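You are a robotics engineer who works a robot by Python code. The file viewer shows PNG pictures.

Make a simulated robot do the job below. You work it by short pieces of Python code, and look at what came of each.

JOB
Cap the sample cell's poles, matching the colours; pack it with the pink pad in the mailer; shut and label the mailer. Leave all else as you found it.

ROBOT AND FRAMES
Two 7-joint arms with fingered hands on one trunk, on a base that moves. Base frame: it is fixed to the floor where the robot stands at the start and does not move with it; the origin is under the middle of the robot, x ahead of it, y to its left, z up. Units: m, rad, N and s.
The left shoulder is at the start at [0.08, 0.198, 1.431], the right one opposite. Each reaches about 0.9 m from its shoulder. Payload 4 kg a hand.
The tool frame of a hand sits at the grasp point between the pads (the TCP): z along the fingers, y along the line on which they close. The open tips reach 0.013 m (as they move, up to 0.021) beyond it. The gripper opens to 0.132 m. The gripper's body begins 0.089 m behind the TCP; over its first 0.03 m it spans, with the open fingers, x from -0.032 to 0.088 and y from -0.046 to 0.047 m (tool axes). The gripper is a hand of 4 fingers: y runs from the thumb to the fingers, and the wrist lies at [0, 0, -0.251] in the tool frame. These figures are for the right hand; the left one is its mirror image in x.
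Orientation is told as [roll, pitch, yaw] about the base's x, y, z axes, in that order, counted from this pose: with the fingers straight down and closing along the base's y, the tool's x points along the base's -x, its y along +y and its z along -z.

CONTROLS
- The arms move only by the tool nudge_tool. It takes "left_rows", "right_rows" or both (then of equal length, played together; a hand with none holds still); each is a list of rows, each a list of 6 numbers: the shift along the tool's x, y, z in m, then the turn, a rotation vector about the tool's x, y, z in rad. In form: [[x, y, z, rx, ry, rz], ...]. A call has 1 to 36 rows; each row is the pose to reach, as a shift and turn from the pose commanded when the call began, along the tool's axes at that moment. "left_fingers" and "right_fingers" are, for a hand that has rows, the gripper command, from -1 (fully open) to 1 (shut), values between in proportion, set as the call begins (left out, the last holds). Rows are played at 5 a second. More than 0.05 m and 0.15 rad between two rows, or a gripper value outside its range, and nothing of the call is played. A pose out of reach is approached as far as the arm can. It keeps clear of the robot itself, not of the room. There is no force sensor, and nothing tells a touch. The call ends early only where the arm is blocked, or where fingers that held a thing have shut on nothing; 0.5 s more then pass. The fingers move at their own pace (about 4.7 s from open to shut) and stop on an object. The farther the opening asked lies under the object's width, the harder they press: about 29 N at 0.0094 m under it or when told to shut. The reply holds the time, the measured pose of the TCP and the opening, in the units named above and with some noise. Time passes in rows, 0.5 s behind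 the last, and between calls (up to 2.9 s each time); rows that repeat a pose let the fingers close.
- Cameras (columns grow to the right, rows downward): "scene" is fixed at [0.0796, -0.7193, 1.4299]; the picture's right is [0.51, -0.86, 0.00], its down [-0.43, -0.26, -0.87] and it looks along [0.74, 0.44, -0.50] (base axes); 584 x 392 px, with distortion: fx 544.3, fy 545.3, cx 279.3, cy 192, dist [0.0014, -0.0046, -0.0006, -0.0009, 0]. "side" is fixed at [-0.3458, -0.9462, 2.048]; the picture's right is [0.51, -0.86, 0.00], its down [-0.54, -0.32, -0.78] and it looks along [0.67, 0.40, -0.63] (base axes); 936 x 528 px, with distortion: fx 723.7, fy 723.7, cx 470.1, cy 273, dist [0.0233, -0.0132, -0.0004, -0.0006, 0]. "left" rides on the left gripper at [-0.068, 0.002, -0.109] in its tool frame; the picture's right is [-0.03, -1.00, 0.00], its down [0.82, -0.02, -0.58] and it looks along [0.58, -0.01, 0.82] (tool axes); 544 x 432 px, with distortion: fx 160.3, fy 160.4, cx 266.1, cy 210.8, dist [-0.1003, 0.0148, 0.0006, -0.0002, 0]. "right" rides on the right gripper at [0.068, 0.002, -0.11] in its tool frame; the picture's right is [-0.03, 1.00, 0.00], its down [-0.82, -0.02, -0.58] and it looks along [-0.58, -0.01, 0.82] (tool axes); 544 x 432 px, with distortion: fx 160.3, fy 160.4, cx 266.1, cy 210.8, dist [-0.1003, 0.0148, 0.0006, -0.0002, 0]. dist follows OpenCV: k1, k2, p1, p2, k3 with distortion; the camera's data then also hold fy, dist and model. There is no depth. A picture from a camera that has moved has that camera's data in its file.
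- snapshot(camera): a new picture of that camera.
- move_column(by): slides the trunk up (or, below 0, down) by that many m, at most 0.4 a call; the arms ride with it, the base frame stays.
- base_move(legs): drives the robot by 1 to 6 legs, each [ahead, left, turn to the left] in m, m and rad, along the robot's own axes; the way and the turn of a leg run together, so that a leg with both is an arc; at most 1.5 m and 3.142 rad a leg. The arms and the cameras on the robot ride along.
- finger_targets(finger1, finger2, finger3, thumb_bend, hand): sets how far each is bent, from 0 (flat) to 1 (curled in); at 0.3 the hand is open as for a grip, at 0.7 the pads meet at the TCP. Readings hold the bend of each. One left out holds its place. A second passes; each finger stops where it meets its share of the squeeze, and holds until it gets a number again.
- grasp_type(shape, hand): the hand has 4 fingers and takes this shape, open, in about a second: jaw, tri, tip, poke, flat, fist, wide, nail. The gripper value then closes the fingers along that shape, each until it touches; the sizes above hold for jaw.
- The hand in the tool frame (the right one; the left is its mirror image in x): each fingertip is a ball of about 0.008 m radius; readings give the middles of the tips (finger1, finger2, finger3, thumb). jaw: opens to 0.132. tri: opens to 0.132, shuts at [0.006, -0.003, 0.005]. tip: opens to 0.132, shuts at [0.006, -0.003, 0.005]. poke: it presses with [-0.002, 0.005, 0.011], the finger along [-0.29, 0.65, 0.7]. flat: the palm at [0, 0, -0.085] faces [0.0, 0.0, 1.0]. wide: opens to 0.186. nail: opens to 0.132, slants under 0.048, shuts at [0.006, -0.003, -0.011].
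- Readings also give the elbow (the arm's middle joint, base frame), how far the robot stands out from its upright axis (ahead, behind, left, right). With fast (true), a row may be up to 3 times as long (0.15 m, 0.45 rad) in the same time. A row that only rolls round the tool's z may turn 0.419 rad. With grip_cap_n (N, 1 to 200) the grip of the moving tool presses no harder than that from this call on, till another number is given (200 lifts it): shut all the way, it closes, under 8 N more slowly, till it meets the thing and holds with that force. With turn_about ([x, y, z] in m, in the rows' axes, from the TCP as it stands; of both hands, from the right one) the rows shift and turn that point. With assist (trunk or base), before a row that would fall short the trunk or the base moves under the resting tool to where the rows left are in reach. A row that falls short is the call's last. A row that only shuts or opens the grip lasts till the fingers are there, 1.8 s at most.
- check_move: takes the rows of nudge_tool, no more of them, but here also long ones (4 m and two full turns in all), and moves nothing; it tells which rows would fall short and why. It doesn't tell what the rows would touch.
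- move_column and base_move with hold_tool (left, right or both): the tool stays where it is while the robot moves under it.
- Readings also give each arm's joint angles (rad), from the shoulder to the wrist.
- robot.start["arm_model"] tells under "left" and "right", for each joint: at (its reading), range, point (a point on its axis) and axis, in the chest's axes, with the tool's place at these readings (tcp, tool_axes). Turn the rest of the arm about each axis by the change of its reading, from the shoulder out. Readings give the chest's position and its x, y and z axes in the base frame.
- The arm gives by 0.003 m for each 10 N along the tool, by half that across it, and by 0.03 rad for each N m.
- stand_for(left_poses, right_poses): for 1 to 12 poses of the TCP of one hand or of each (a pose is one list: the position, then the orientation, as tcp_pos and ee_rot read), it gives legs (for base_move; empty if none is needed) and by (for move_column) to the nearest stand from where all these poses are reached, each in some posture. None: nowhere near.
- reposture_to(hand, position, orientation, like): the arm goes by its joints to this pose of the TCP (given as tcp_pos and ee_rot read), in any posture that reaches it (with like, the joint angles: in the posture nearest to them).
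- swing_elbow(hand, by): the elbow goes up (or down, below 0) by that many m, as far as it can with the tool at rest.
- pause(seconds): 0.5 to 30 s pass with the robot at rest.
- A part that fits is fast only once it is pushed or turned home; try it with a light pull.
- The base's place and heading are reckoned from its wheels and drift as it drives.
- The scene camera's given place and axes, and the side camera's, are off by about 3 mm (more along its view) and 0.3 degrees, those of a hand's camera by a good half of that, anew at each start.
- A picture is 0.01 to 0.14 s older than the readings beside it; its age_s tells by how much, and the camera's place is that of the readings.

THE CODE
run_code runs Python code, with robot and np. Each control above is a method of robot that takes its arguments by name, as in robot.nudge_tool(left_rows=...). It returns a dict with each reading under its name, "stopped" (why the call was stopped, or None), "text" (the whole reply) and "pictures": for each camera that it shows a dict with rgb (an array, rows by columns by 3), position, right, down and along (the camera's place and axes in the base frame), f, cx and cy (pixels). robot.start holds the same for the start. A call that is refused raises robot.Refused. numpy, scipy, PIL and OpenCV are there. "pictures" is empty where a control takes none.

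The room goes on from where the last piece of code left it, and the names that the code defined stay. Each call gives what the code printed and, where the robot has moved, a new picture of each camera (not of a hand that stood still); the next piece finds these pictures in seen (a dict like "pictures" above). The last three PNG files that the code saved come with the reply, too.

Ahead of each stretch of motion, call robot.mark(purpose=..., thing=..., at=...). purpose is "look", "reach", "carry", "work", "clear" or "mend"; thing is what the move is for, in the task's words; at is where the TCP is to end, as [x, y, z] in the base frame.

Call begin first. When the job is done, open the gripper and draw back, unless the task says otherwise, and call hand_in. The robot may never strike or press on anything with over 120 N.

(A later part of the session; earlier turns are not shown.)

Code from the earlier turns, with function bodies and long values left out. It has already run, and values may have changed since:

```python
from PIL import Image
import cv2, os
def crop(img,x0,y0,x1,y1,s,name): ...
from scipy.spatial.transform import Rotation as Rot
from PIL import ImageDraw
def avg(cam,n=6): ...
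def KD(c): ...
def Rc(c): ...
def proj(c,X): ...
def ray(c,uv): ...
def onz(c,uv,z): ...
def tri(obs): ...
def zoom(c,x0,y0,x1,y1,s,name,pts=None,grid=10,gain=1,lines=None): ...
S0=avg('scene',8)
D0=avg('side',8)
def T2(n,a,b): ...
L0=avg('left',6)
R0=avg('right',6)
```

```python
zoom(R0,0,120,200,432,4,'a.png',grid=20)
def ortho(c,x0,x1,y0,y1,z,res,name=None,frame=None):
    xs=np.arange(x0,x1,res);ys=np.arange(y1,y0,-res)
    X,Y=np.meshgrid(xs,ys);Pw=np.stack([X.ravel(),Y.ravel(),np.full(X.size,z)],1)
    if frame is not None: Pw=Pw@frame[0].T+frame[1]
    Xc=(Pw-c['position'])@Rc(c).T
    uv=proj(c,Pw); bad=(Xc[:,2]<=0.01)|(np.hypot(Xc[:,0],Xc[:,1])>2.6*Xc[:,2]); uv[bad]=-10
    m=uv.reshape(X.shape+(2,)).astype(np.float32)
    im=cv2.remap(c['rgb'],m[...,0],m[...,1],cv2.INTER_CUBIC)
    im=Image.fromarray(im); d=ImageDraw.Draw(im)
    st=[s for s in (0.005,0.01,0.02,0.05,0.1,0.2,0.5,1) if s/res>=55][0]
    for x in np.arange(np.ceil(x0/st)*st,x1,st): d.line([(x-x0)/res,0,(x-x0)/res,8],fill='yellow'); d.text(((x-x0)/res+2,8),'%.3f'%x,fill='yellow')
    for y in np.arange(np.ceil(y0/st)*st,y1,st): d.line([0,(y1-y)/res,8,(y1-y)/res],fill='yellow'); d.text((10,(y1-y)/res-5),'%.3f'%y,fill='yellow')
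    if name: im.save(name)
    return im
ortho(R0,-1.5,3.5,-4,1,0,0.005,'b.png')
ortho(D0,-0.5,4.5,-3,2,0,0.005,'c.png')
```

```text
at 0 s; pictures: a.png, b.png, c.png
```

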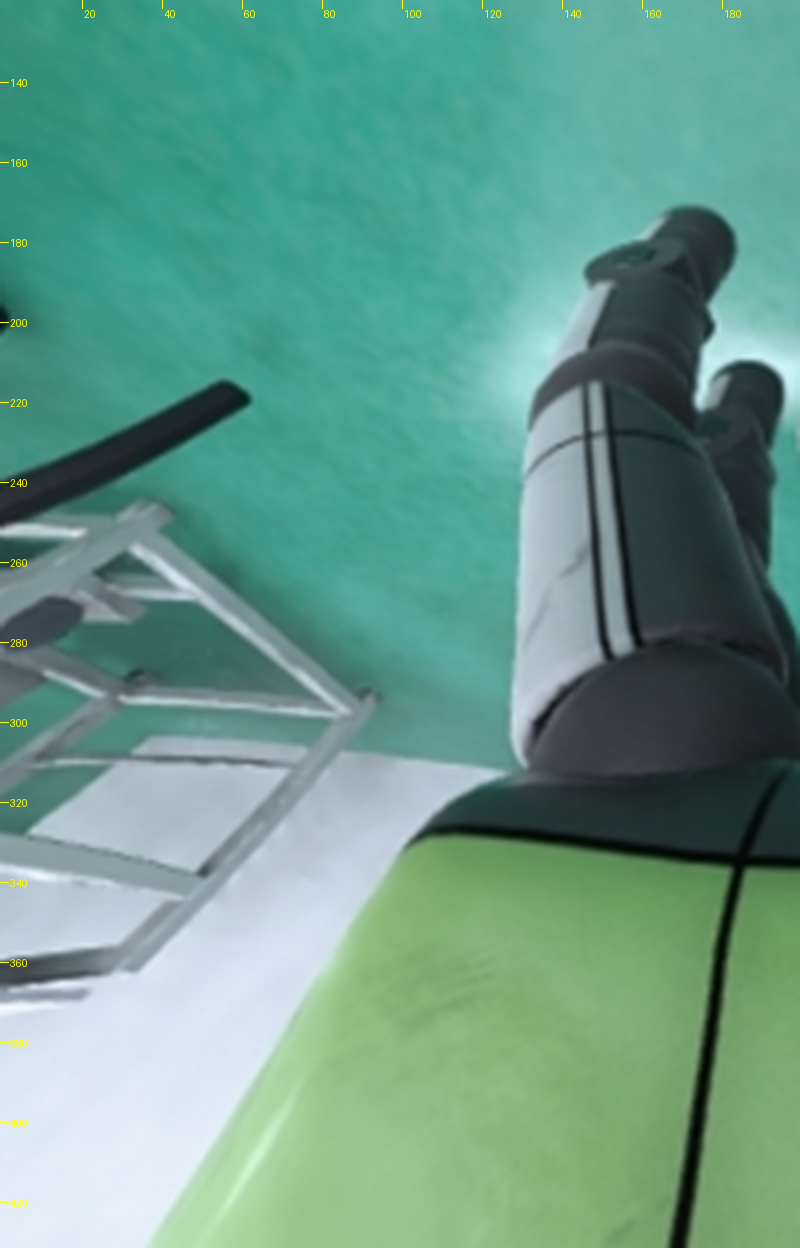

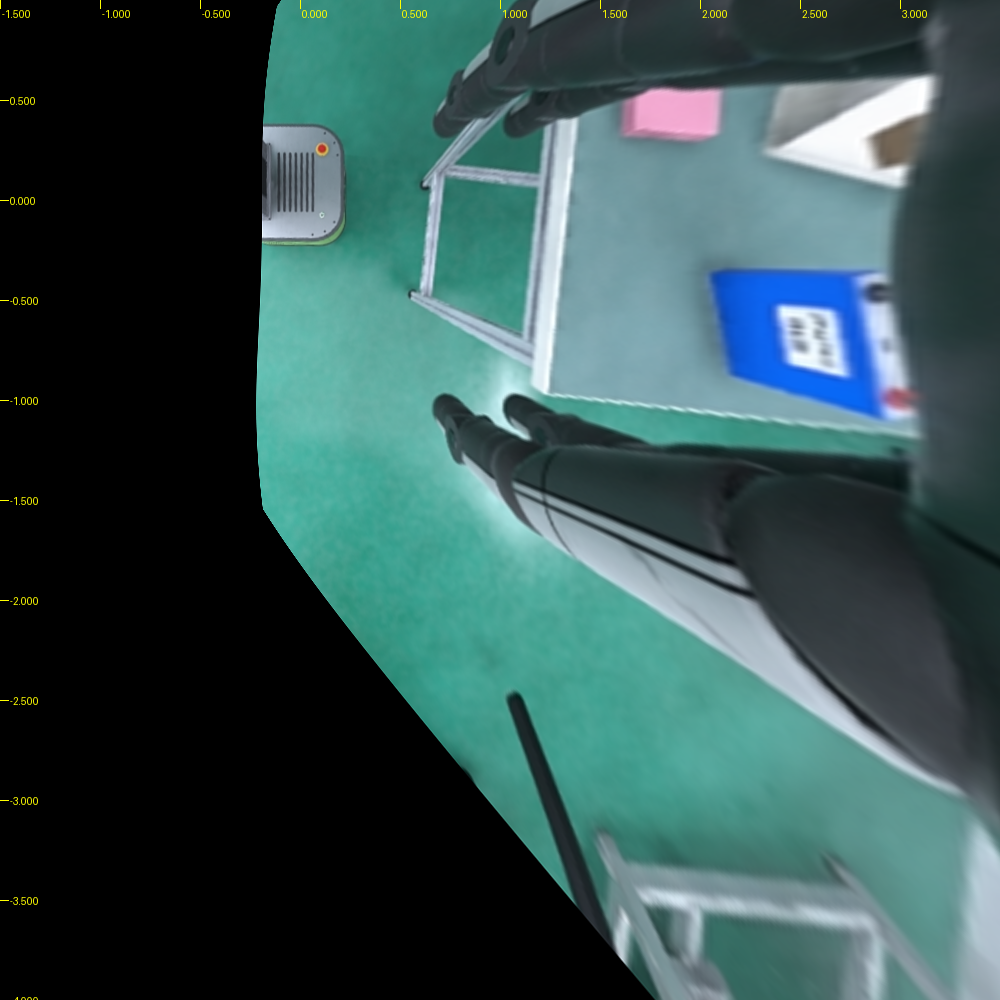

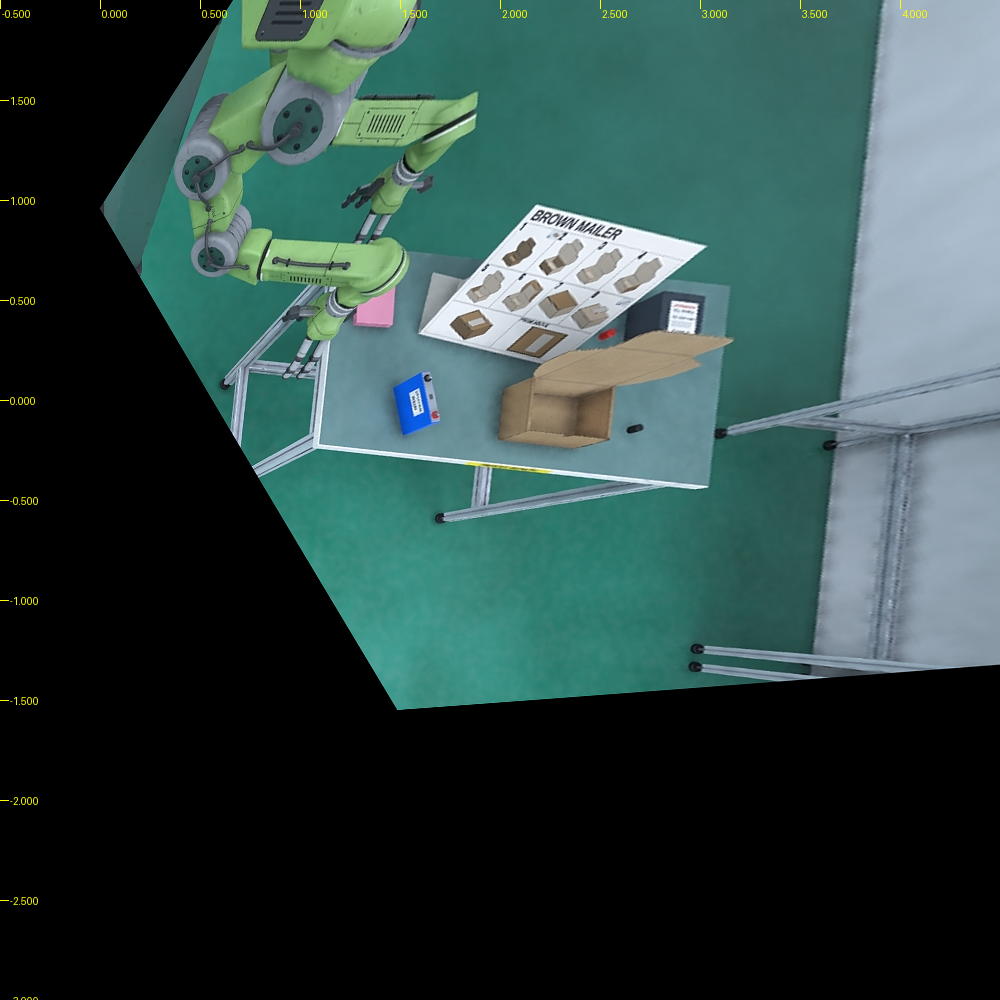

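```python
from scipy.optimize import least_squares
def Rz(a): return Rot.from_euler('z',a).as_matrix()
def camfix(c,d):
    c=dict(c); R=Rc(c); R2=Rot.from_rotvec(d[3:6]).as_matrix()@R
    c['position']=np.array(c['position'])+R.T@d[:3]; c['right'],c['down'],c['along']=R2; return c
names=['zt','tx','ty','ta','tL','tW','bx','by','ba','bL','bW','bH','cx','cy','ca','cL','cT','cH','px','py','pa','pL','pW','pH']
x0=np.array([.8,.53,-.503,-.108,1.2,.62,1.08,-.49,-.108,.236,.155,.078,.755,-.333,-1.36,.148,.027,.091,.635,-.14,-.05,.17,.12,.014])
def pts(p):
    q=dict(zip(names,p)); 
    def F(k): return lambda a,b,c: np.array([q[k+'x'],q[k+'y'],q['zt']])+Rz(q[k+'a'])@np.array([a,b,c])
    t,b,c,pd=F('t'),F('b'),F('c'),F('p')
    bL,bW,bH,cL,cT,cH,pL,pW,pH=[q[k] for k in ['bL','bW','bH','cL','cT','cH','pL','pW','pH']]
    return [
     (t(0,0,0),{'D':(501.2,439),'R':(199.7,228.6)}),(t(q['tL'],0,0),{'D':(718.7,194.5)}),(t(q['tL'],q['tW'],0),{'D':(552.5,137.7)}),(t(0,q['tW'],0),{'L':(204.7,100)}),
     (b(0,0,0),{'D':(597,292.5),'S':(426.7,215.8)}),(b(0,bW,0),{'D':(546.8,270.5),'S':(362.7,193.7)}),(b(bL,0,0),{'D':(637.5,249.5),'S':(467.3,173.3)}),
     (b(0,0,bH),{'D':(600,271.7),'S':(431,185.7)}),(b(bL,0,bH),{'D':(641.5,228.5),'S':(472.3,146.3)}),(b(0,bW,bH),{'D':(548.5,249.8),'S':(364.7,164.7)}),
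     (c(0,0,0),{'S':(286.5,273.2),'D':(484.2,344.8),'R':(266.5,277.3)}),(c(cL,0,0),{'S':(366.3,290.7),'D':(542.8,358.8),'R':(226.5,282)}),
     (c(0,0,cH),{'S':(287,232.2),'D':(484.7,317.2),'R':(267.3,303.3)}),(c(cL,0,cH),{'S':(370.5,248.6),'D':(545.2,331.5),'R':(222,307.3)}),
     (c(0,cT,cH),{'S':(291.3,224.7),'D':(488.5,310.7)}),(c(cL,cT,cH),{'S':(373.5,240.3),'D':(548,324.6)}),
     (pd(0,0,pH),{'S':(160.6,268.8),'L':(400,76.3),'D':(390.5,343),'R':(330.5,255.5)}),(pd(0,0,0),{'S':(161.3,275.6),'L':(392,78.5),'D':(391,346.7),'R':(329,252.5)}),
     (pd(0,pL,pH),{'S':(98.5,238.2),'L':(265.3,52.6)}),(pd(pW,0,pH),{'S':(201.2,240.3),'D':(418.3,317.8),'R':(321.3,277.3)}),(pd(pW,pL,pH),{'S':(140.5,213.5)}),(pd(pW,0,0),{'S':(201.8,246.6)})]
C0={'S':S0,'D':D0,'L':L0,'R':R0}
sig={'S':[.003,.003,.006,.005,.005,.005],'D':[.003,.003,.006,.005,.005,.005],'L':[.002]*3+[.003]*3,'R':[.002]*3+[.003]*3}
def res(p):
    cs={k:camfix(C0[k],p[24+6*i:30+6*i]) for i,k in enumerate('SDLR')}
    r=[]
    for X,o in pts(p[:24]):
        for k,uv in o.items(): r+=list((proj(cs[k],X)[0]-uv)/.4)
    for i,k in enumerate('SDLR'): r+=list(p[24+6*i:30+6*i]/sig[k])
    return np.array(r)
s=least_squares(res,np.r_[x0,np.zeros(24)],x_scale=0.01)
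sd=np.sqrt(np.diag(np.linalg.inv(s.jac.T@s.jac)))
for n,v,e in zip(names,s.x,sd): print(n,round(v,4),round(e,4))
print(s.x[24:].reshape(4,6), np.sqrt(np.mean(s.fun**2)))
Q=dict(zip(names,s.x)); dS,dD=s.x[24:30],s.x[30:36]
S1,D1=camfix(S0,dS),camfix(D0,dD)
RT=Rz(Q['ta']);OT=np.array([Q['tx'],Q['ty'],Q['zt']])
toT=lambda X:(np.array(X)-OT)@RT
frT=lambda X:np.array(X)@RT.T+OT
def T2(n,a,b):
    X,e=tri([(S1,a),(D1,b)]); print(n,toT(X),e); return X
print('box',toT([Q['bx'],Q['by'],Q['zt']]),'cell',toT([Q['cx'],Q['cy'],Q['zt']]),'pad',toT([Q['px'],Q['py'],Q['zt']]))
T2('lid TR',(417.3,74.3),(596.2,167.5));T2('lid TL',(374.5,98.5),(555.7,200.7));T2('lid BL',(368.7,162.3),(551.7,246.8));T2('lid BR',(411.3,130.8),(591.5,212.5))
T2('flapR top',(427.3,78.7),(606.6,166.3));T2('flapL top',(357,122.5),(541.3,222));T2('tuck TR',(420,45.5),(598,145.7));T2('tuck TL',(378,66),(558.5,177))
bd=[T2('board TL',(181,87),(399.8,196.3)),T2('board TR',(320,46),(513,137.5)),T2('board BL',(236,227.3),(444,304))]
T2('disp BL',(338,95.7),(530.3,163.8));T2('disp BR',(358.5,83.8),(550.7,149));T2('label BL',(349,93.7),(541,163));T2('label BR',(363.3,86.3),(554.3,153.3))
T2('redcap',(352.8,129.2),(542.8,199.4));T2('blackcap',(462.5,137.5),(640,210.2))
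print(toT(onz(D1,(542.8,199.4),Q['zt']+.009)),toT(onz(D1,(639.9,212.7),Q['zt']+.009)),toT(onz(S1,(360.5,161),Q['zt'])),toT(onz(D1,(395.3,271.5),Q['zt'])))
ex=bd[1]-bd[0];W=np.linalg.norm(ex);ex/=W;ey=bd[0]-bd[2];H=np.linalg.norm(ey);ey/=H
Rb=np.array([ex,ey,np.cross(ex,ey)]).T
print(W,H)
ortho(S1,0,W,0,H,0,0.00033,'a.png',frame=(Rb,bd[2]));ortho(D1,0,W,0,H,0,0.00033,'b.png',frame=(Rb,bd[2]))
zoom(S0,0,190,170,392,5,'c.png')
```

```text
zt 0.8 0.0019
tx 0.5304 0.0018
ty -0.5029 0.0018
ta -0.1085 0.0023
tL 1.1947 0.0057
tW 0.6152 0.0024
bx 1.0789 0.0033
by -0.49 0.0022
ba -0.1061 0.0036
bL 0.2377 0.0016
bW 0.1558 0.0009
bH 0.0728 0.0007
cx 0.7581 0.0021
cy -0.3311 0.0017
ca -1.3672 0.0054
cL 0.147 0.0007
cT 0.0251 0.0008
cH 0.0901 0.0007
px 0.6351 0.0018
py -0.1406 0.0016
pa -0.0654 0.0031
pL 0.1685 0.0009
pW 0.1089 0.0008
pH 0.0149 0.0006
[[ 0.0013  0.0028 -0.0005  0.0029 -0.0001  0.0013]
 [-0.0004 -0.0006  0.0024 -0.     -0.0002  0.0007]
 [-0.0001 -0.0005 -0.0004 -0.0008  0.0002 -0.0002]
 [ 0.0003  0.     -0.0011 -0.0003 -0.0015 -0.0004]] 0.46979388400630134
box [0.5438 0.0723 0.    ] cell [0.2078 0.1955 0.    ] pad [0.0648 0.3715 0.    ]
lid TR [0.7661 0.2265 0.221 ] [array([0.1, 0. ]), array([-0.1, -0. ])]
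lid TL [0.5534 0.2252 0.2248] [array([0., 0.]), array([-0., -0.])]
lid BL [0.5585 0.2274 0.0734] [array([-0., -0.]), array([0., 0.])]
lid BR [0.7518 0.2166 0.0843] [array([0.2, 0.1]), array([-0.1, -0.1])]
flapR top [0.8345 0.2275 0.192 ] [array([0., 0.]), array([-0., -0.])]
flapL top [0.4949 0.2294 0.1897] [array([0.3, 0.1]), array([-0.2, -0.1])]
tuck TR [0.7628 0.2278 0.2893] [array([0.1, 0. ]), array([-0.1, -0. ])]
tuck TL [0.559  0.2266 0.292 ] [array([0.1, 0. ]), array([-0.1, -0. ])]
board TL [0.2875 0.5178 0.2616] [array([ 0., -0.]), array([-0.,  0.])]
board TR [0.707  0.4638 0.2612] [array([0., 0.]), array([-0., -0.])]
board BL [ 0.2679  0.3695 -0.0027] [array([ 0.1, -0. ]), array([-0.1,  0. ])]
disp BL [0.9099 0.5251 0.0595] [array([-0.2, -0. ]), array([0.2, 0. ])]
disp BR [1.0146 0.5156 0.0693] [array([0., 0.]), array([-0., -0.])]
label BL [0.9178 0.4916 0.0707] [array([0.1, 0. ]), array([-0.1, -0. ])]
label BR [0.9896 0.4859 0.0747] [array([-0.2, -0. ]), array([0.2, 0. ])]
redcap [0.8277 0.4217 0.0078] [array([-0.2, -0. ]), array([0.2, 0. ])]
blackcap [0.9431 0.1489 0.0158] [array([-0.1, -0.1]), array([0.1, 0.1])]
[0.826  0.4213 0.009 ] [0.9406 0.1472 0.009 ] [0.6825 0.3127 0.    ] [0.2907 0.5579 0.    ]
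0.4230056385284486 0.30374565564346107
at 0 s; pictures: a.png, b.png, c.png
```

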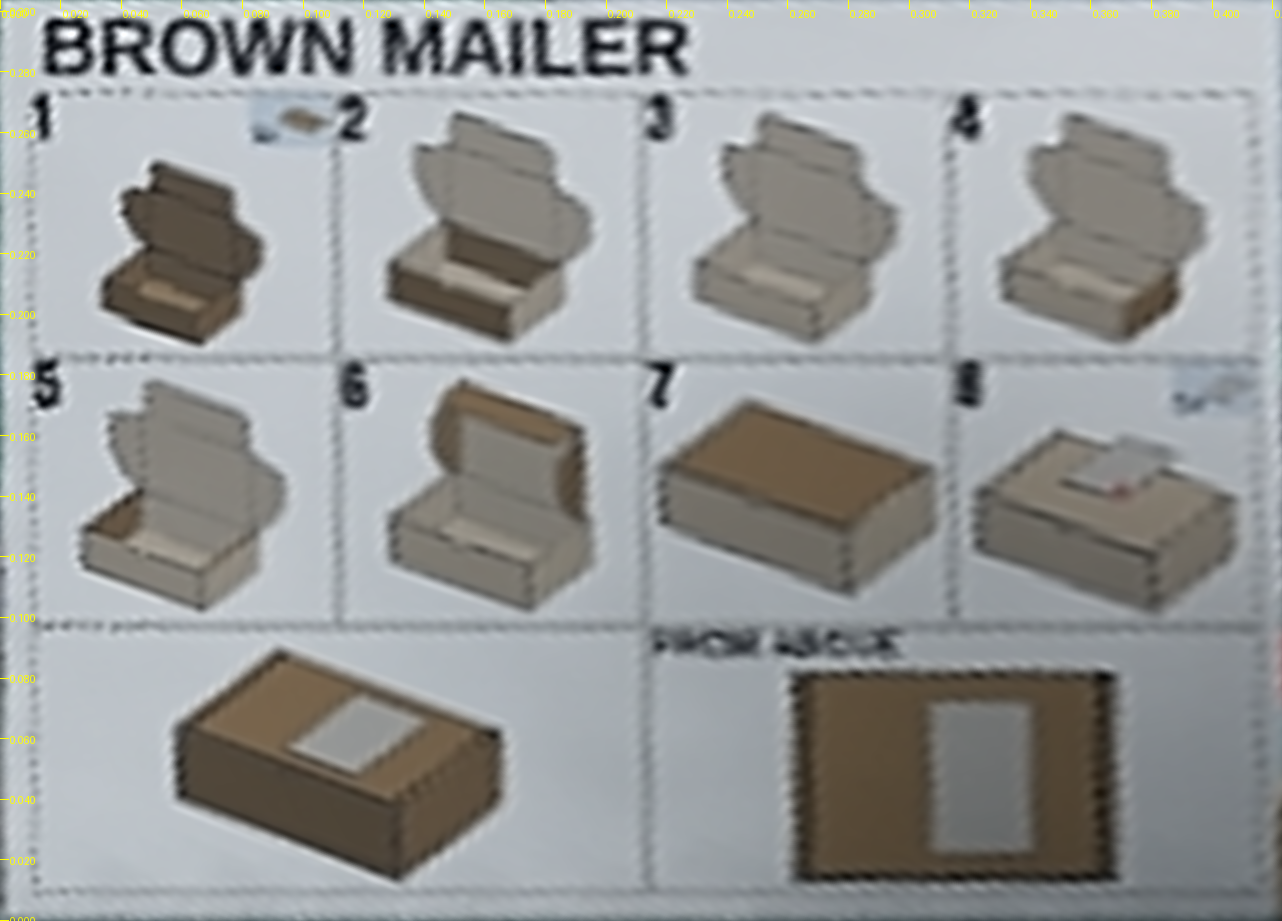

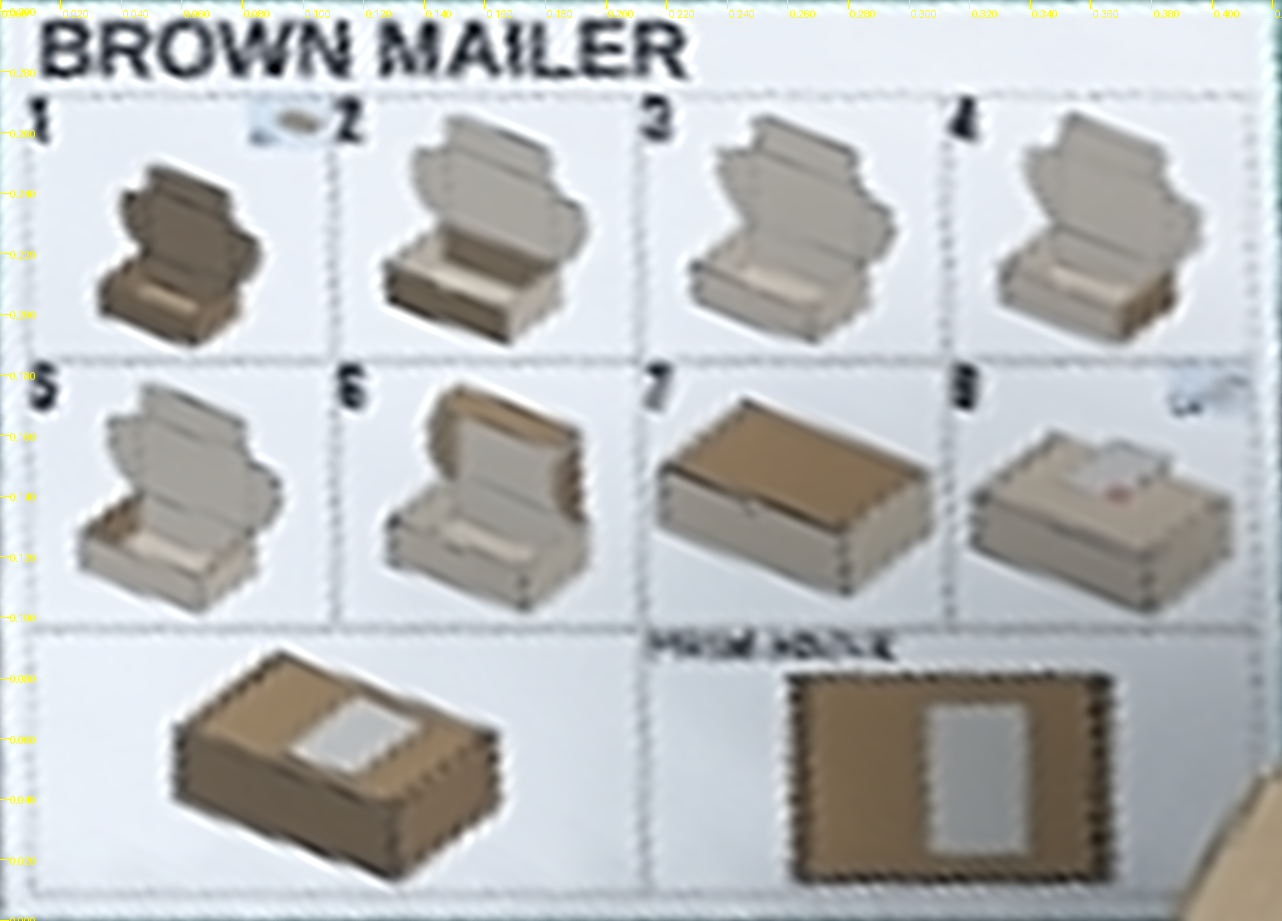

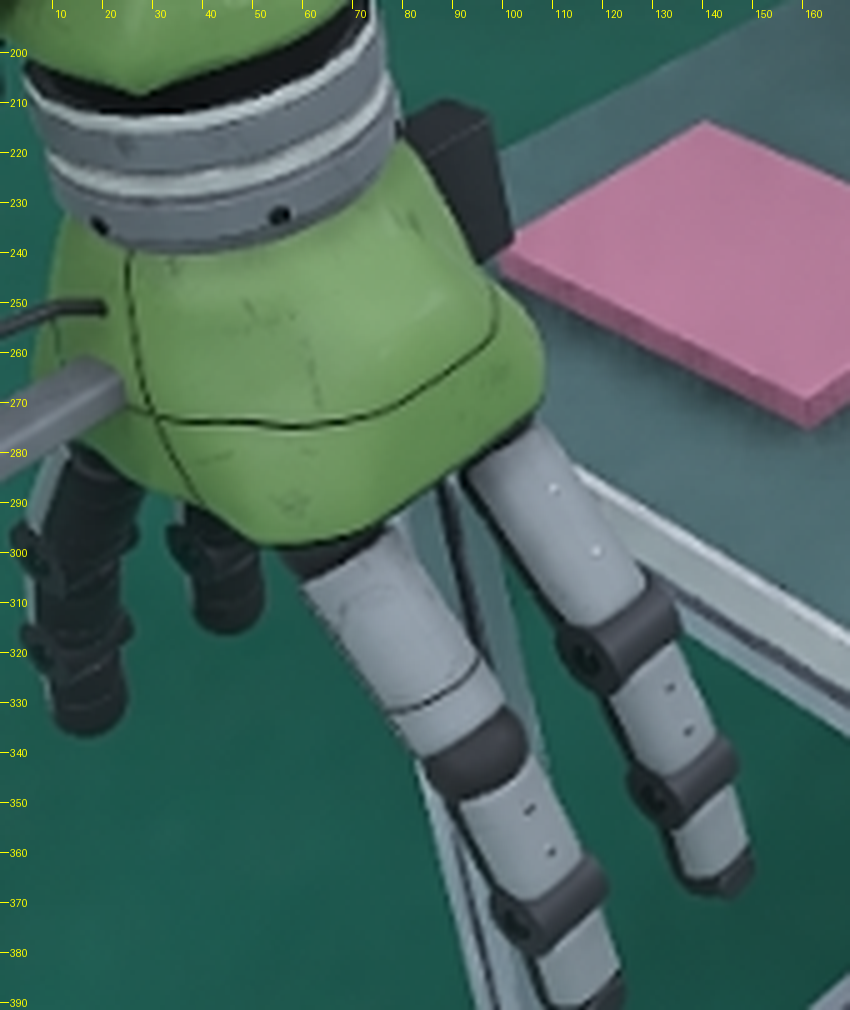

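```python
from scipy.spatial.transform import Slerp, RotationSpline
from scipy.interpolate import PchipInterpolator, CubicSpline
R00=np.diag([-1.,1,-1])
def e2R(e): return Rot.from_euler('xyz',e).as_matrix()@R00
def R2e(R): return Rot.from_matrix(R@R00).as_euler('xyz')
ST=dict(robot.start)
def upd(r):
    for k,v in r.items():
        if k!='pictures': ST[k]=v
    return r
def pose(h): return np.array(ST[h+'_tcp_pos'],float),e2R(ST[h+'_ee_rot'])
AM=robot.start['arm_model']
def fk(h,q):
    m=AM[h];R=np.eye(3);t=np.zeros(3);P=[]
    for i in range(7):
        p=np.array(m['point'][i]);a=np.array(m['axis'][i]);a=a/np.linalg.norm(a)
        P.append(R@p+t)
        Ri=Rot.from_rotvec(a*(q[i]-m['at'][i])).as_matrix()
        t=R@(p-Ri@p)+t;R=R@Ri
    return R@np.array(m['tcp'])+t,R@np.array(m['tool_axes']).T,np.array(P)
def ik(h,p,R,q0,w=0.003):
    rg=np.array(AM[h]['range']);q0=np.clip(q0,rg[:,0]+.021,rg[:,1]-.021)
    def f(q):
        a,b,_=fk(h,q);return np.r_[a-p,0.3*Rot.from_matrix(b@R.T).as_rotvec(),w*(q-q0)]
    s=least_squares(f,q0,bounds=(rg[:,0]+.02,rg[:,1]-.02));return s.x,np.linalg.norm(s.fun[:6])
# finger geometry from the scene picture
p,R=pose('right')
for n,uv,x in [('f3 base',(99,277),-.018),('f3 j2',(123.5,317),-.018),('f3 j3',(136,346.5),-.018),('f3 tip',(142.5,361.5),-.018),('th base',(66,296),.018),('th j2',(95,340),.018),('th j3',(109.5,370.5),.018)]:
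    o,d=ray(S1,uv);o=R.T@(o-p);d=R.T@d;print(n,o+d*(x-o[0])/d[0])
for n,uv,x in [('f1 tip',(17,329),.018),('f1 j3',(15,317),.018),('f1 j2',(14.5,298),.018),('f2 tip',(45,309),-.018)]:
    o,d=ray(S1,uv);o=R.T@(o-p);d=R.T@d;print(n,o+d*(x-o[0])/d[0])
Rl=RT@np.array([[1,0,0],[0,0,-1],[0,1,0.]])
ortho(S1,0.45,0.88,0,0.32,0,0.0005,'a.png',frame=(Rl,frT([0,0.226,0])))
ortho(D1,0.45,0.88,0,0.32,0,0.0005,'b.png',frame=(Rl,frT([0,0.226,0])))
zoom(D0,0,100,460,470,2.4,'c.png',grid=50,pts=np.r_[fk('right',ST['right_joint angles'])[2],fk('left',ST['left_joint angles'])[2]]+ST['chest position'])
q0=np.array(ST['right_joint angles'])
for dz in (-.62,-.55,-.45,-.35,-.25):
    print(dz,[ (x,round(ik('right',np.array([x,-.2,dz]),R00,q0)[1],3)) for x in (.25,.3,.35,.4,.5,.55,.6,.65,.7)])
```

```text
f3 base [-0.018  -0.0366 -0.0872]
f3 j2 [-0.018  -0.0613 -0.0474]
f3 j3 [-0.018  -0.0719 -0.0128]
f3 tip [-0.018  -0.0776  0.0053]
th base [ 0.018  -0.0325 -0.0882]
th j2 [ 0.018  -0.0605 -0.0471]
th j3 [ 0.018  -0.0721 -0.013 ]
f1 tip [0.018  0.0727 0.0058]
f1 j3 [ 0.018   0.0688 -0.0136]
f1 j2 [ 0.018   0.0577 -0.0452]
f2 tip [-0.018   0.0712  0.0042]
-0.62 [(0.25, np.float64(0.0)), (0.3, np.float64(0.0)), (0.35, np.float64(0.0)), (0.4, np.float64(0.0)), (0.5, np.float64(0.0)), (0.55, np.float64(0.0)), (0.6, np.float64(0.001)), (0.65, np.float64(0.028)), (0.7, np.float64(0.063))]
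-0.55 [(0.25, np.float64(0.0)), (0.3, np.float64(0.0)), (0.35, np.float64(0.0)), (0.4, np.float64(0.0)), (0.5, np.float64(0.0)), (0.55, np.float64(0.0)), (0.6, np.float64(0.0)), (0.65, np.float64(0.001)), (0.7, np.float64(0.035))]
-0.45 [(0.25, np.float64(0.0)), (0.3, np.float64(0.0)), (0.35, np.float64(0.0)), (0.4, np.float64(0.0)), (0.5, np.float64(0.0)), (0.55, np.float64(0.0)), (0.6, np.float64(0.0)), (0.65, np.float64(0.0)), (0.7, np.float64(0.005))]
-0.35 [(0.25, np.float64(0.022)), (0.3, np.float64(0.007)), (0.35, np.float64(0.0)), (0.4, np.float64(0.0)), (0.5, np.float64(0.0)), (0.55, np.float64(0.0)), (0.6, np.float64(0.0)), (0.65, np.float64(0.0)), (0.7, np.float64(0.001))]
-0.25 [(0.25, np.float64(0.094)), (0.3, np.float64(0.078)), (0.35, np.float64(0.065)), (0.4, np.float64(0.067)), (0.5, np.float64(0.029)), (0.55, np.float64(0.0)), (0.6, np.float64(0.0)), (0.65, np.float64(0.0)), (0.7, np.float64(0.0))]
at 0 s; pictures: a.png, b.png, c.png
```

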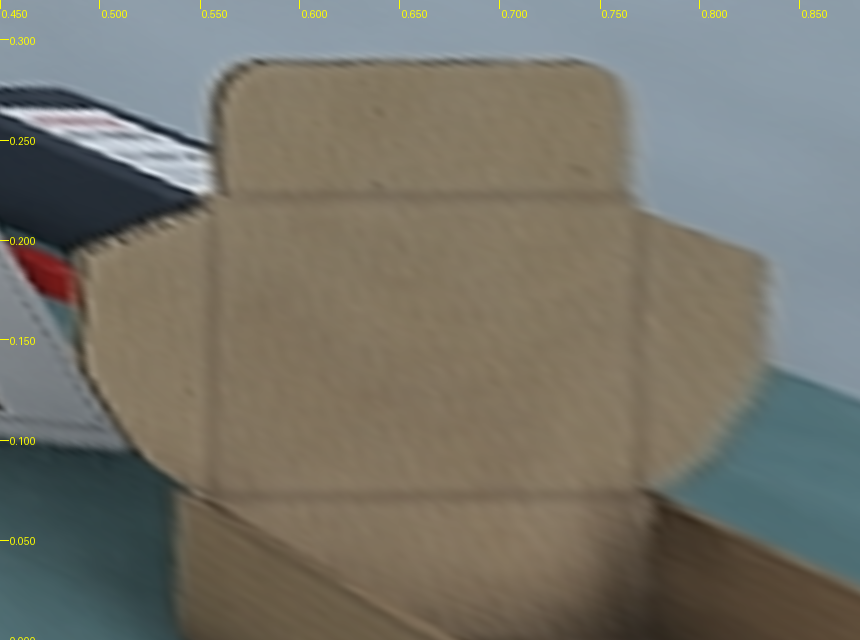

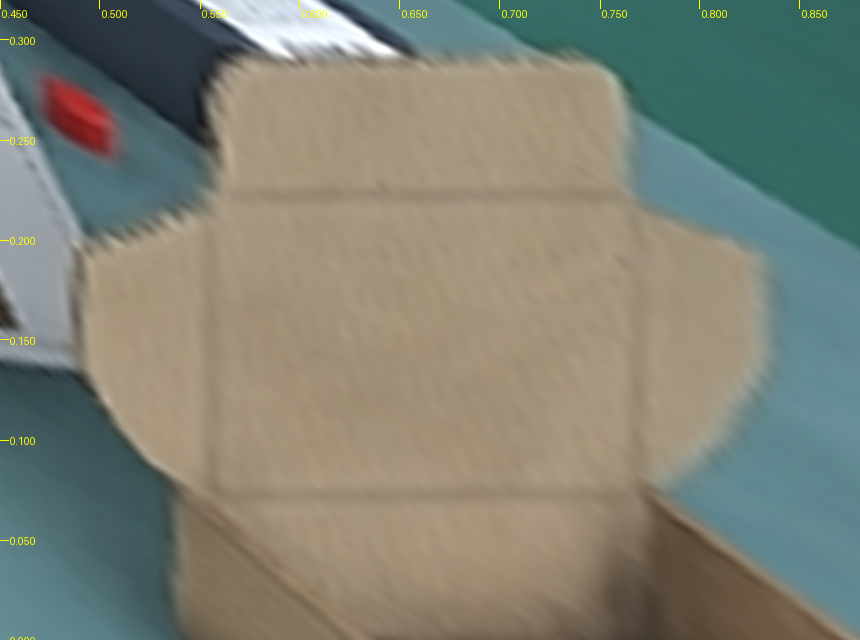

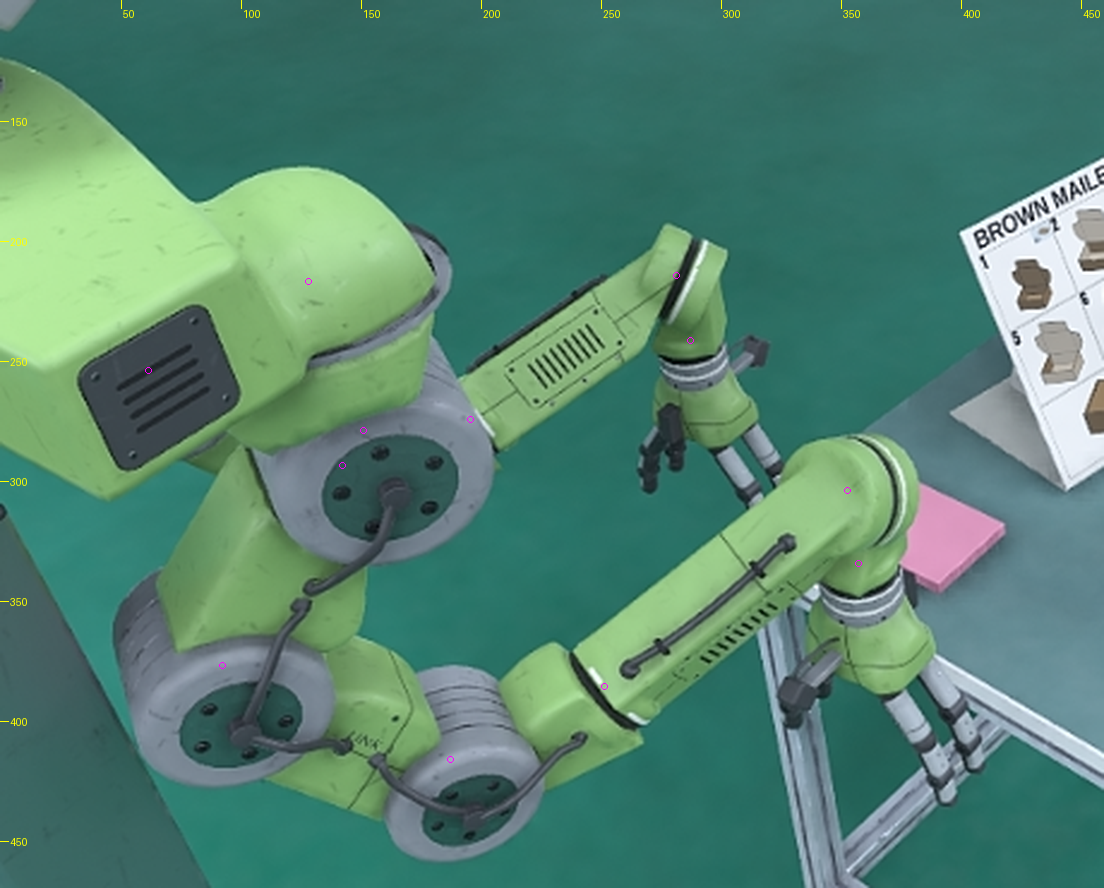

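```python
def path(p0,R0_,wps,v=0.2,w=0.65,blend=0.35):
    """dense, corner-rounded path; returns function s->pose, and duration at full speed"""
    Ps=np.array([p0]+[a for a,b in wps]);Rs=Rot.from_matrix([R0_]+[b for a,b in wps])
    dt=np.maximum(np.maximum(np.linalg.norm(np.diff(Ps,axis=0),axis=1)/v,(Rs[:-1].inv()*Rs[1:]).magnitude()/w),1e-4)
    t=np.r_[0,np.cumsum(dt)];sl=Slerp(t,Rs)
    lin=lambda x:(np.array([np.interp(x,t,Ps[:,k]) for k in range(3)]),sl(np.clip(x,0,t[-1])))
    def f(s):
        x=s*t[-1]
        for i in range(1,len(t)-1):
            b=blend*min(dt[i-1],dt[i])
            if abs(x-t[i])<b:
                u=(x-t[i]+b)/(2*b);A,B=lin(t[i]-b*(1-u)),lin(t[i]+b*u)
                return A[0]*(1-u)+B[0]*u,(A[1]*Rot.from_rotvec(u*(A[1].inv()*B[1]).as_rotvec())).as_matrix()
        a=lin(x);return a[0],a[1].as_matrix()
    return f,t[-1]
def prof(n):
    v=np.ones(n)
    if n>=5: v[0]=v[-1]=.35;v[1]=v[-2]=.75
    elif n>=3: v[0]=v[-1]=.6
    return np.cumsum(v)/v.sum()
def torows(h,poses):
    p0,R0_=pose(h)
    return [list(map(float,np.r_[R0_.T@(p-p0),Rot.from_matrix(R0_.T@R).as_rotvec()])) for p,R in poses]
def gval(h,wd): return float(np.clip(1-2*wd/(0.186 if ST[h+'_shape']=='wide' else 0.132),-1,1))
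def plan(left=None,right=None,v=0.2,w=0.65,nmin=1,hold=0,blend=.35):
    W={h:x for h,x in (('left',left),('right',right)) if x is not None}
    F={h:path(*pose(h),x,v,w,blend) for h,x in W.items()}
    T=max(f[1] for f in F.values())*5
    n=max(nmin,int(np.ceil(T+(1.8 if T>2.2 else (0.8 if T>1 else 0)))),1)
    return {h:[F[h][0](s) for s in list(prof(n))+[1]*hold] for h in F}
def show(hs=('left','right')):
    for h in hs:
        p,R=pose(h);print(h,'T',toT(p),'rpyT',np.degrees(R2e(RT.T@R)).round(1),'w',ST[h+'_gripper_width'],'q',ST[h+'_joint angles'])
def play(PL,lw=None,rw=None,check=False,**kw):
    a={h+'_rows':torows(h,PL[h]) for h in PL}
    if check:
        r=robot.check_move(**a);print(len(list(a.values())[0]),r['text']);return r
    if lw is not None:a['left_fingers']=gval('left',lw)
    if rw is not None:a['right_fingers']=gval('right',rw)
    r=upd(robot.nudge_tool(**a,**kw));print('t',r.get('time'),'rows',len(list(PL.values())[0]),'stopped',r['stopped']);show(PL.keys());return r
def go(left=None,right=None,lw=None,rw=None,check=False,v=.2,w=.65,nmin=1,hold=0,blend=.35,**kw):
    return play(plan(left,right,v,w,nmin,hold,blend),lw,rw,check,**kw)
def mark(pu,th,at): robot.mark(purpose=pu,thing=th,at=[float(x) for x in at])
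def down(yaw): # yaw in degrees as seen by a robot that faces the table's front
    return RT@Rz(np.radians(90+yaw))@R00
def leg(a,b):
    th=b[2]-a[2];d=Rz(a[2])[:2,:2].T@(np.array(b[:2])-np.array(a[:2]))
    if abs(th)>1e-6:
        V=np.array([[np.sin(th),-(1-np.cos(th))],[1-np.cos(th),np.sin(th)]])/th;d=np.linalg.solve(V,d)
    return [float(d[0]),float(d[1]),float(th)]
def baseT():
    x,y,a=ST['robot x, y, heading'];p=toT([x,y,OT[2]]);return np.array([p[0],p[1],a-np.arctan2(RT[1,0],RT[0,0])])
tgt=(np.array([0.30,0.10,1.0]),e2R([0,0,np.radians(110)]))
go(left=[tgt],check=True)
mark('reach','black cap',tgt[0])
r=upd(robot.grasp_type(shape='tri',hand='left'));print(r['left_fingertips'],r['left_bend'])
r=go(left=[tgt],lw=0.05);print(r['text'])
```

```text
17 every row is in reach
left fingertips at the last pose, as now bent (base frame): [[0.224, 0.092, 0.995], [0.236, 0.058, 0.995], [0.375, 0.109, 0.995], [0.363, 0.143, 0.995]]
[[-0.0171, 0.0737, 0.0057], [0.018, 0.0746, 0.0051], [0.018, -0.0737, 0.0049], [-0.018, -0.0738, 0.0056]] [0.3, 0.3, 0.3, 0.3]
t 4.7 rows 17 stopped None
left T [-0.2953  0.5764  0.2006] rpyT [ -0.2   0.  116.5] w 0.0491 q [-0.414, -0.672, 0.803, 1.936, 1.834, 2.875, -0.541]
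time: 4.7
left_tcp_pos: [0.2993, 0.1021, 1.0006]
left_ee_rot: [-0.003, 0.0, 1.924]
left_gripper_width: 0.0491
left_shape: tri
left_bend: [0.55, 0.55, 0.55, 0.55]
left_fingertips: [[-0.0176, 0.0332, 0.0061], [0.0175, 0.0334, 0.0048], [0.0185, -0.0328, 0.0054], [-0.0178, -0.0331, 0.0051]]
left_joint angles: [-0.414, -0.672, 0.803, 1.936, 1.834, 2.875, -0.541]
left_elbow: [0.0359, 0.2152, 1.1381]
right_tcp_pos: [0.3263, -0.322, 1.0034]
right_ee_rot: [0.0, 0.004, -0.001]
right_gripper_width: 0.1321
right_shape: jaw
right_bend: [0.3, 0.3, 0.3, 0.3]
right_fingertips: [[0.0183, 0.0741, 0.0043], [-0.0184, 0.0747, 0.0046], [-0.0182, -0.0739, 0.0053], [0.0175, -0.074, 0.0052]]
right_joint angles: [0.468, -0.724, 1.096, 1.625, 2.03, 2.656, -0.009]
right_elbow: [0.0609, -0.1917, 1.16]
left joints allow a turn about the tool's z of: [2.967, -3.491]
trunk travel left (down, up): [-0.84, 0.0]
robot x, y, heading: [-0.0002, 0.0001, 0.002]
stands out: [0.376, 0.275, 0.313, 0.405]
chest position: [0.0004, -0.0002, 1.4305]
chest axes: [[1.0, 0.0, -0.0005], [0.0, 1.0, 0.0002], [0.0005, -0.0002, 1.0]]
at 5 s; pictures: scene, left, side
```

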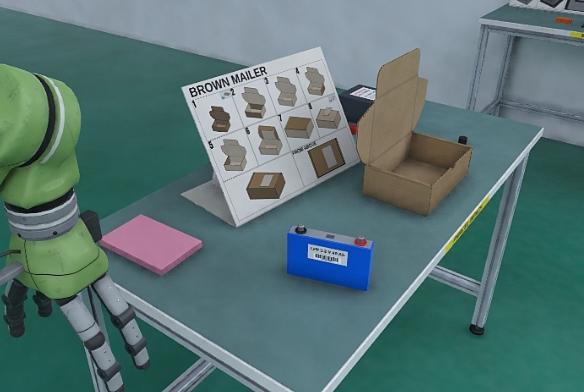

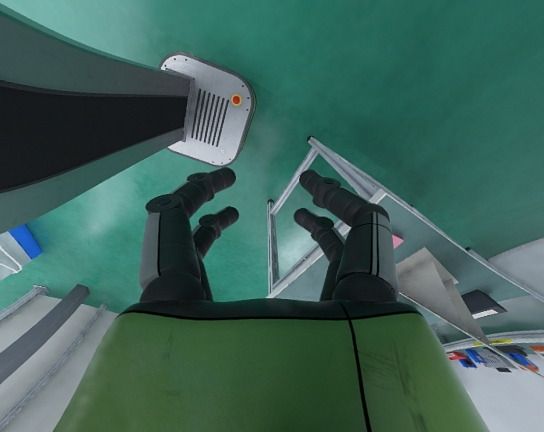

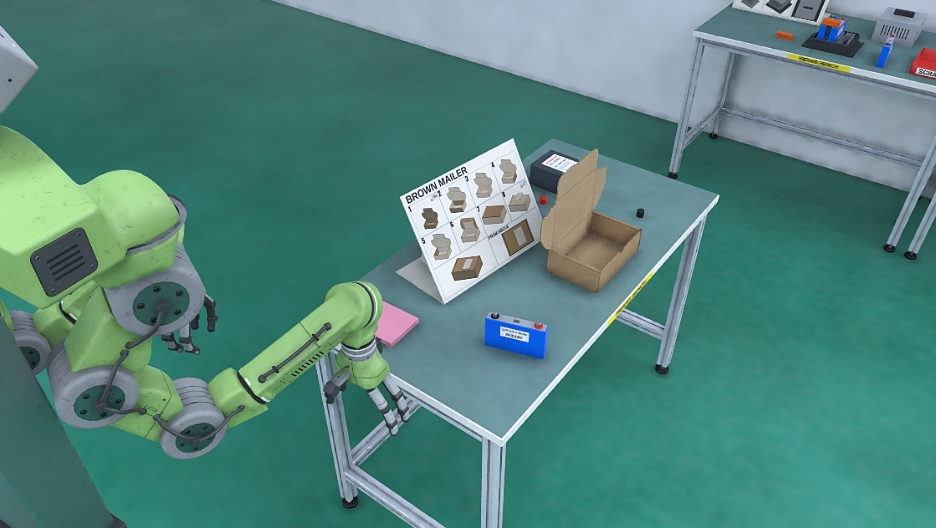

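```python
L1=avg('left',4)
b0=baseT();print(b0)
wp=[b0,(-0.54,-0.02,np.radians(15)),(0.05,-0.55,np.radians(85)),(0.78,-0.20,np.radians(90))]
legs=[leg(wp[i],wp[i+1]) for i in range(3)];print(legs)
mark('reach','black cap',frT([0.68,0.10,0.2]))
r=upd(robot.base_move(legs=legs));print(r['text']);print(baseT());show()
```

```text
[-0.582   0.4426  0.1105]
[[-0.04444011118712759, -0.462807329978575, 0.1512606579404447], [-0.02849848684583824, -0.8441742445660483, 1.2217304763960308], [0.3816301137832445, -0.7142650379081182, 0.08726646259971638]]
time: 17.1
left_tcp_pos: [1.2599, -0.5029, 0.9993]
left_ee_rot: [-0.002, 0.0, -2.904]
left_gripper_width: 0.0491
left_shape: tri
left_bend: [0.55, 0.55, 0.55, 0.55]
left_fingertips: [[-0.0176, 0.0332, 0.0061], [0.0175, 0.0334, 0.0048], [0.0185, -0.0328, 0.0054], [-0.0178, -0.0331, 0.0051]]
left_joint angles: [-0.414, -0.688, 0.834, 1.92, 1.827, 2.88, -0.548]
left_elbow: [1.1172, -0.7499, 1.1374]
right_tcp_pos: [1.6822, -0.5258, 1.0019]
right_ee_rot: [-0.001, 0.001, 1.455]
right_gripper_width: 0.1321
right_shape: jaw
right_bend: [0.3, 0.3, 0.3, 0.3]
right_fingertips: [[0.0183, 0.0741, 0.0043], [-0.0184, 0.0747, 0.0046], [-0.0182, -0.0739, 0.0053], [0.0175, -0.074, 0.0052]]
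right_joint angles: [0.469, -0.7, 1.065, 1.651, 1.981, 2.714, -0.059]
right_elbow: [1.5215, -0.7673, 1.1556]
trunk travel left (down, up): [-0.837, 0.003]
robot x, y, heading: [1.3264, -0.814, 1.454]
stands out: [0.376, 0.275, 0.315, 0.404]
chest position: [1.3257, -0.8129, 1.4278]
chest axes: [[0.1159, 0.9933, 0.0], [-0.9933, 0.1159, -0.0008], [-0.0008, 0.0001, 1.0]]
cut short: leg 2
[ 0.825  -0.223   1.5625]
left T [0.7252 0.0791 0.1993] rpyT [  -0.1    0.  -160.2] w 0.0491 q [-0.414, -0.688, 0.834, 1.92, 1.827, 2.88, -0.548]
right T [1.1475 0.102  0.2019] rpyT [-0.1  0.1 89.6] w 0.1321 q [0.469, -0.7, 1.065, 1.651, 1.981, 2.714, -0.059]
at 17 s; pictures: scene, right, left, side
```

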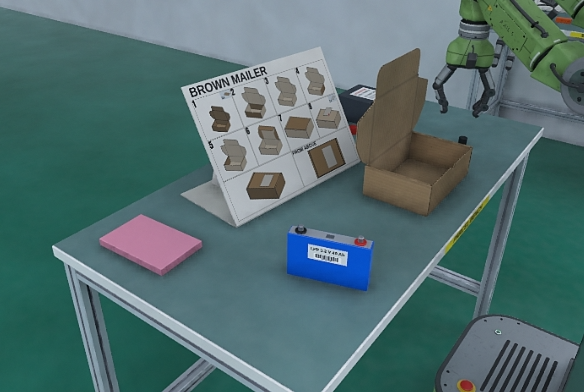

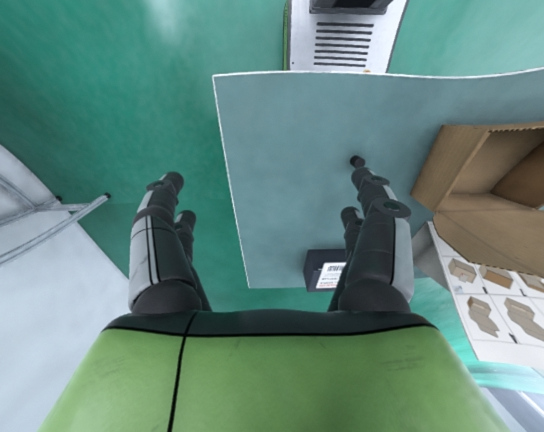

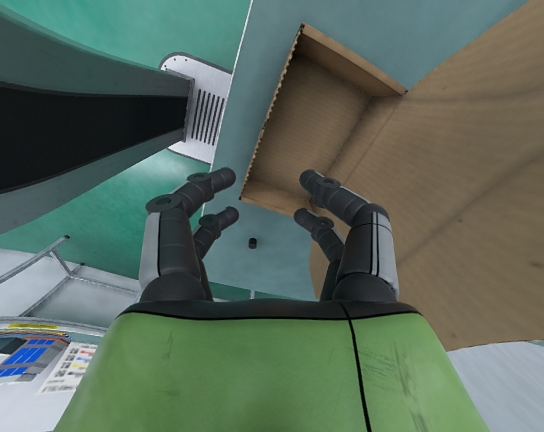

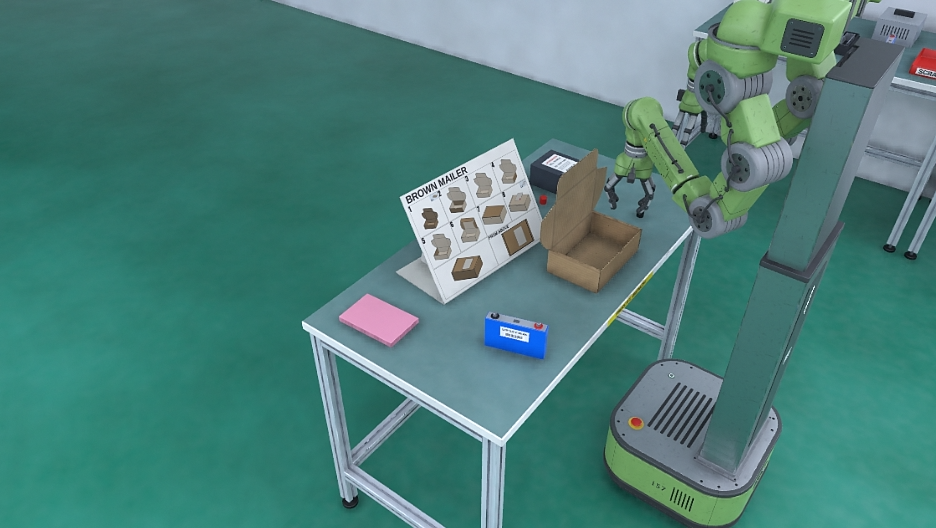

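```python
print(r['stopped'],r.get('cut short'))
RT0,OT0=RT.copy(),OT.copy()
L2=avg('left',4);R2=avg('right',4);S2=camfix(avg('scene',4),dS);D2=camfix(avg('side',4),dD)
def boxlines(u0=.5438,u1=.7815,v0=.0725,v1=.228,H=.0728):
    c=[(u0,v0),(u1,v0),(u1,v1),(u0,v1)];L=[]
    for i in range(4):
        a,b=c[i],c[(i+1)%4];L+=[((*a,H),(*b,H)),((*a,0),(*a,H))]
    return [(frT(a),frT(b)) for a,b in L]
def tablines():
    c=[(0,0,0),(Q['tL'],0,0),(Q['tL'],Q['tW'],0),(0,Q['tW'],0)]
    return [(frT(c[i]),frT(c[(i+1)%4])) for i in range(4)]
zoom(L2,170,0,430,310,4,'a.png',pts=[frT([.9406,.1472,.01])],lines=boxlines(),grid=20)
zoom(R2,200,50,544,310,4,'b.png',pts=[frT([.9406,.1472,.01]),frT([Q['tL'],0,0]),frT([Q['tL'],Q['tW'],0])],lines=boxlines(),grid=20)
def tips(h):
    p,R=pose(h);return np.array(ST[h+'_fingertips'])@R.T+p
zoom(S2,400,20,540,160,7,'c.png',pts=tips('left'))
```

```text
None leg 2
at 17 s; pictures: a.png, b.png, c.png
```

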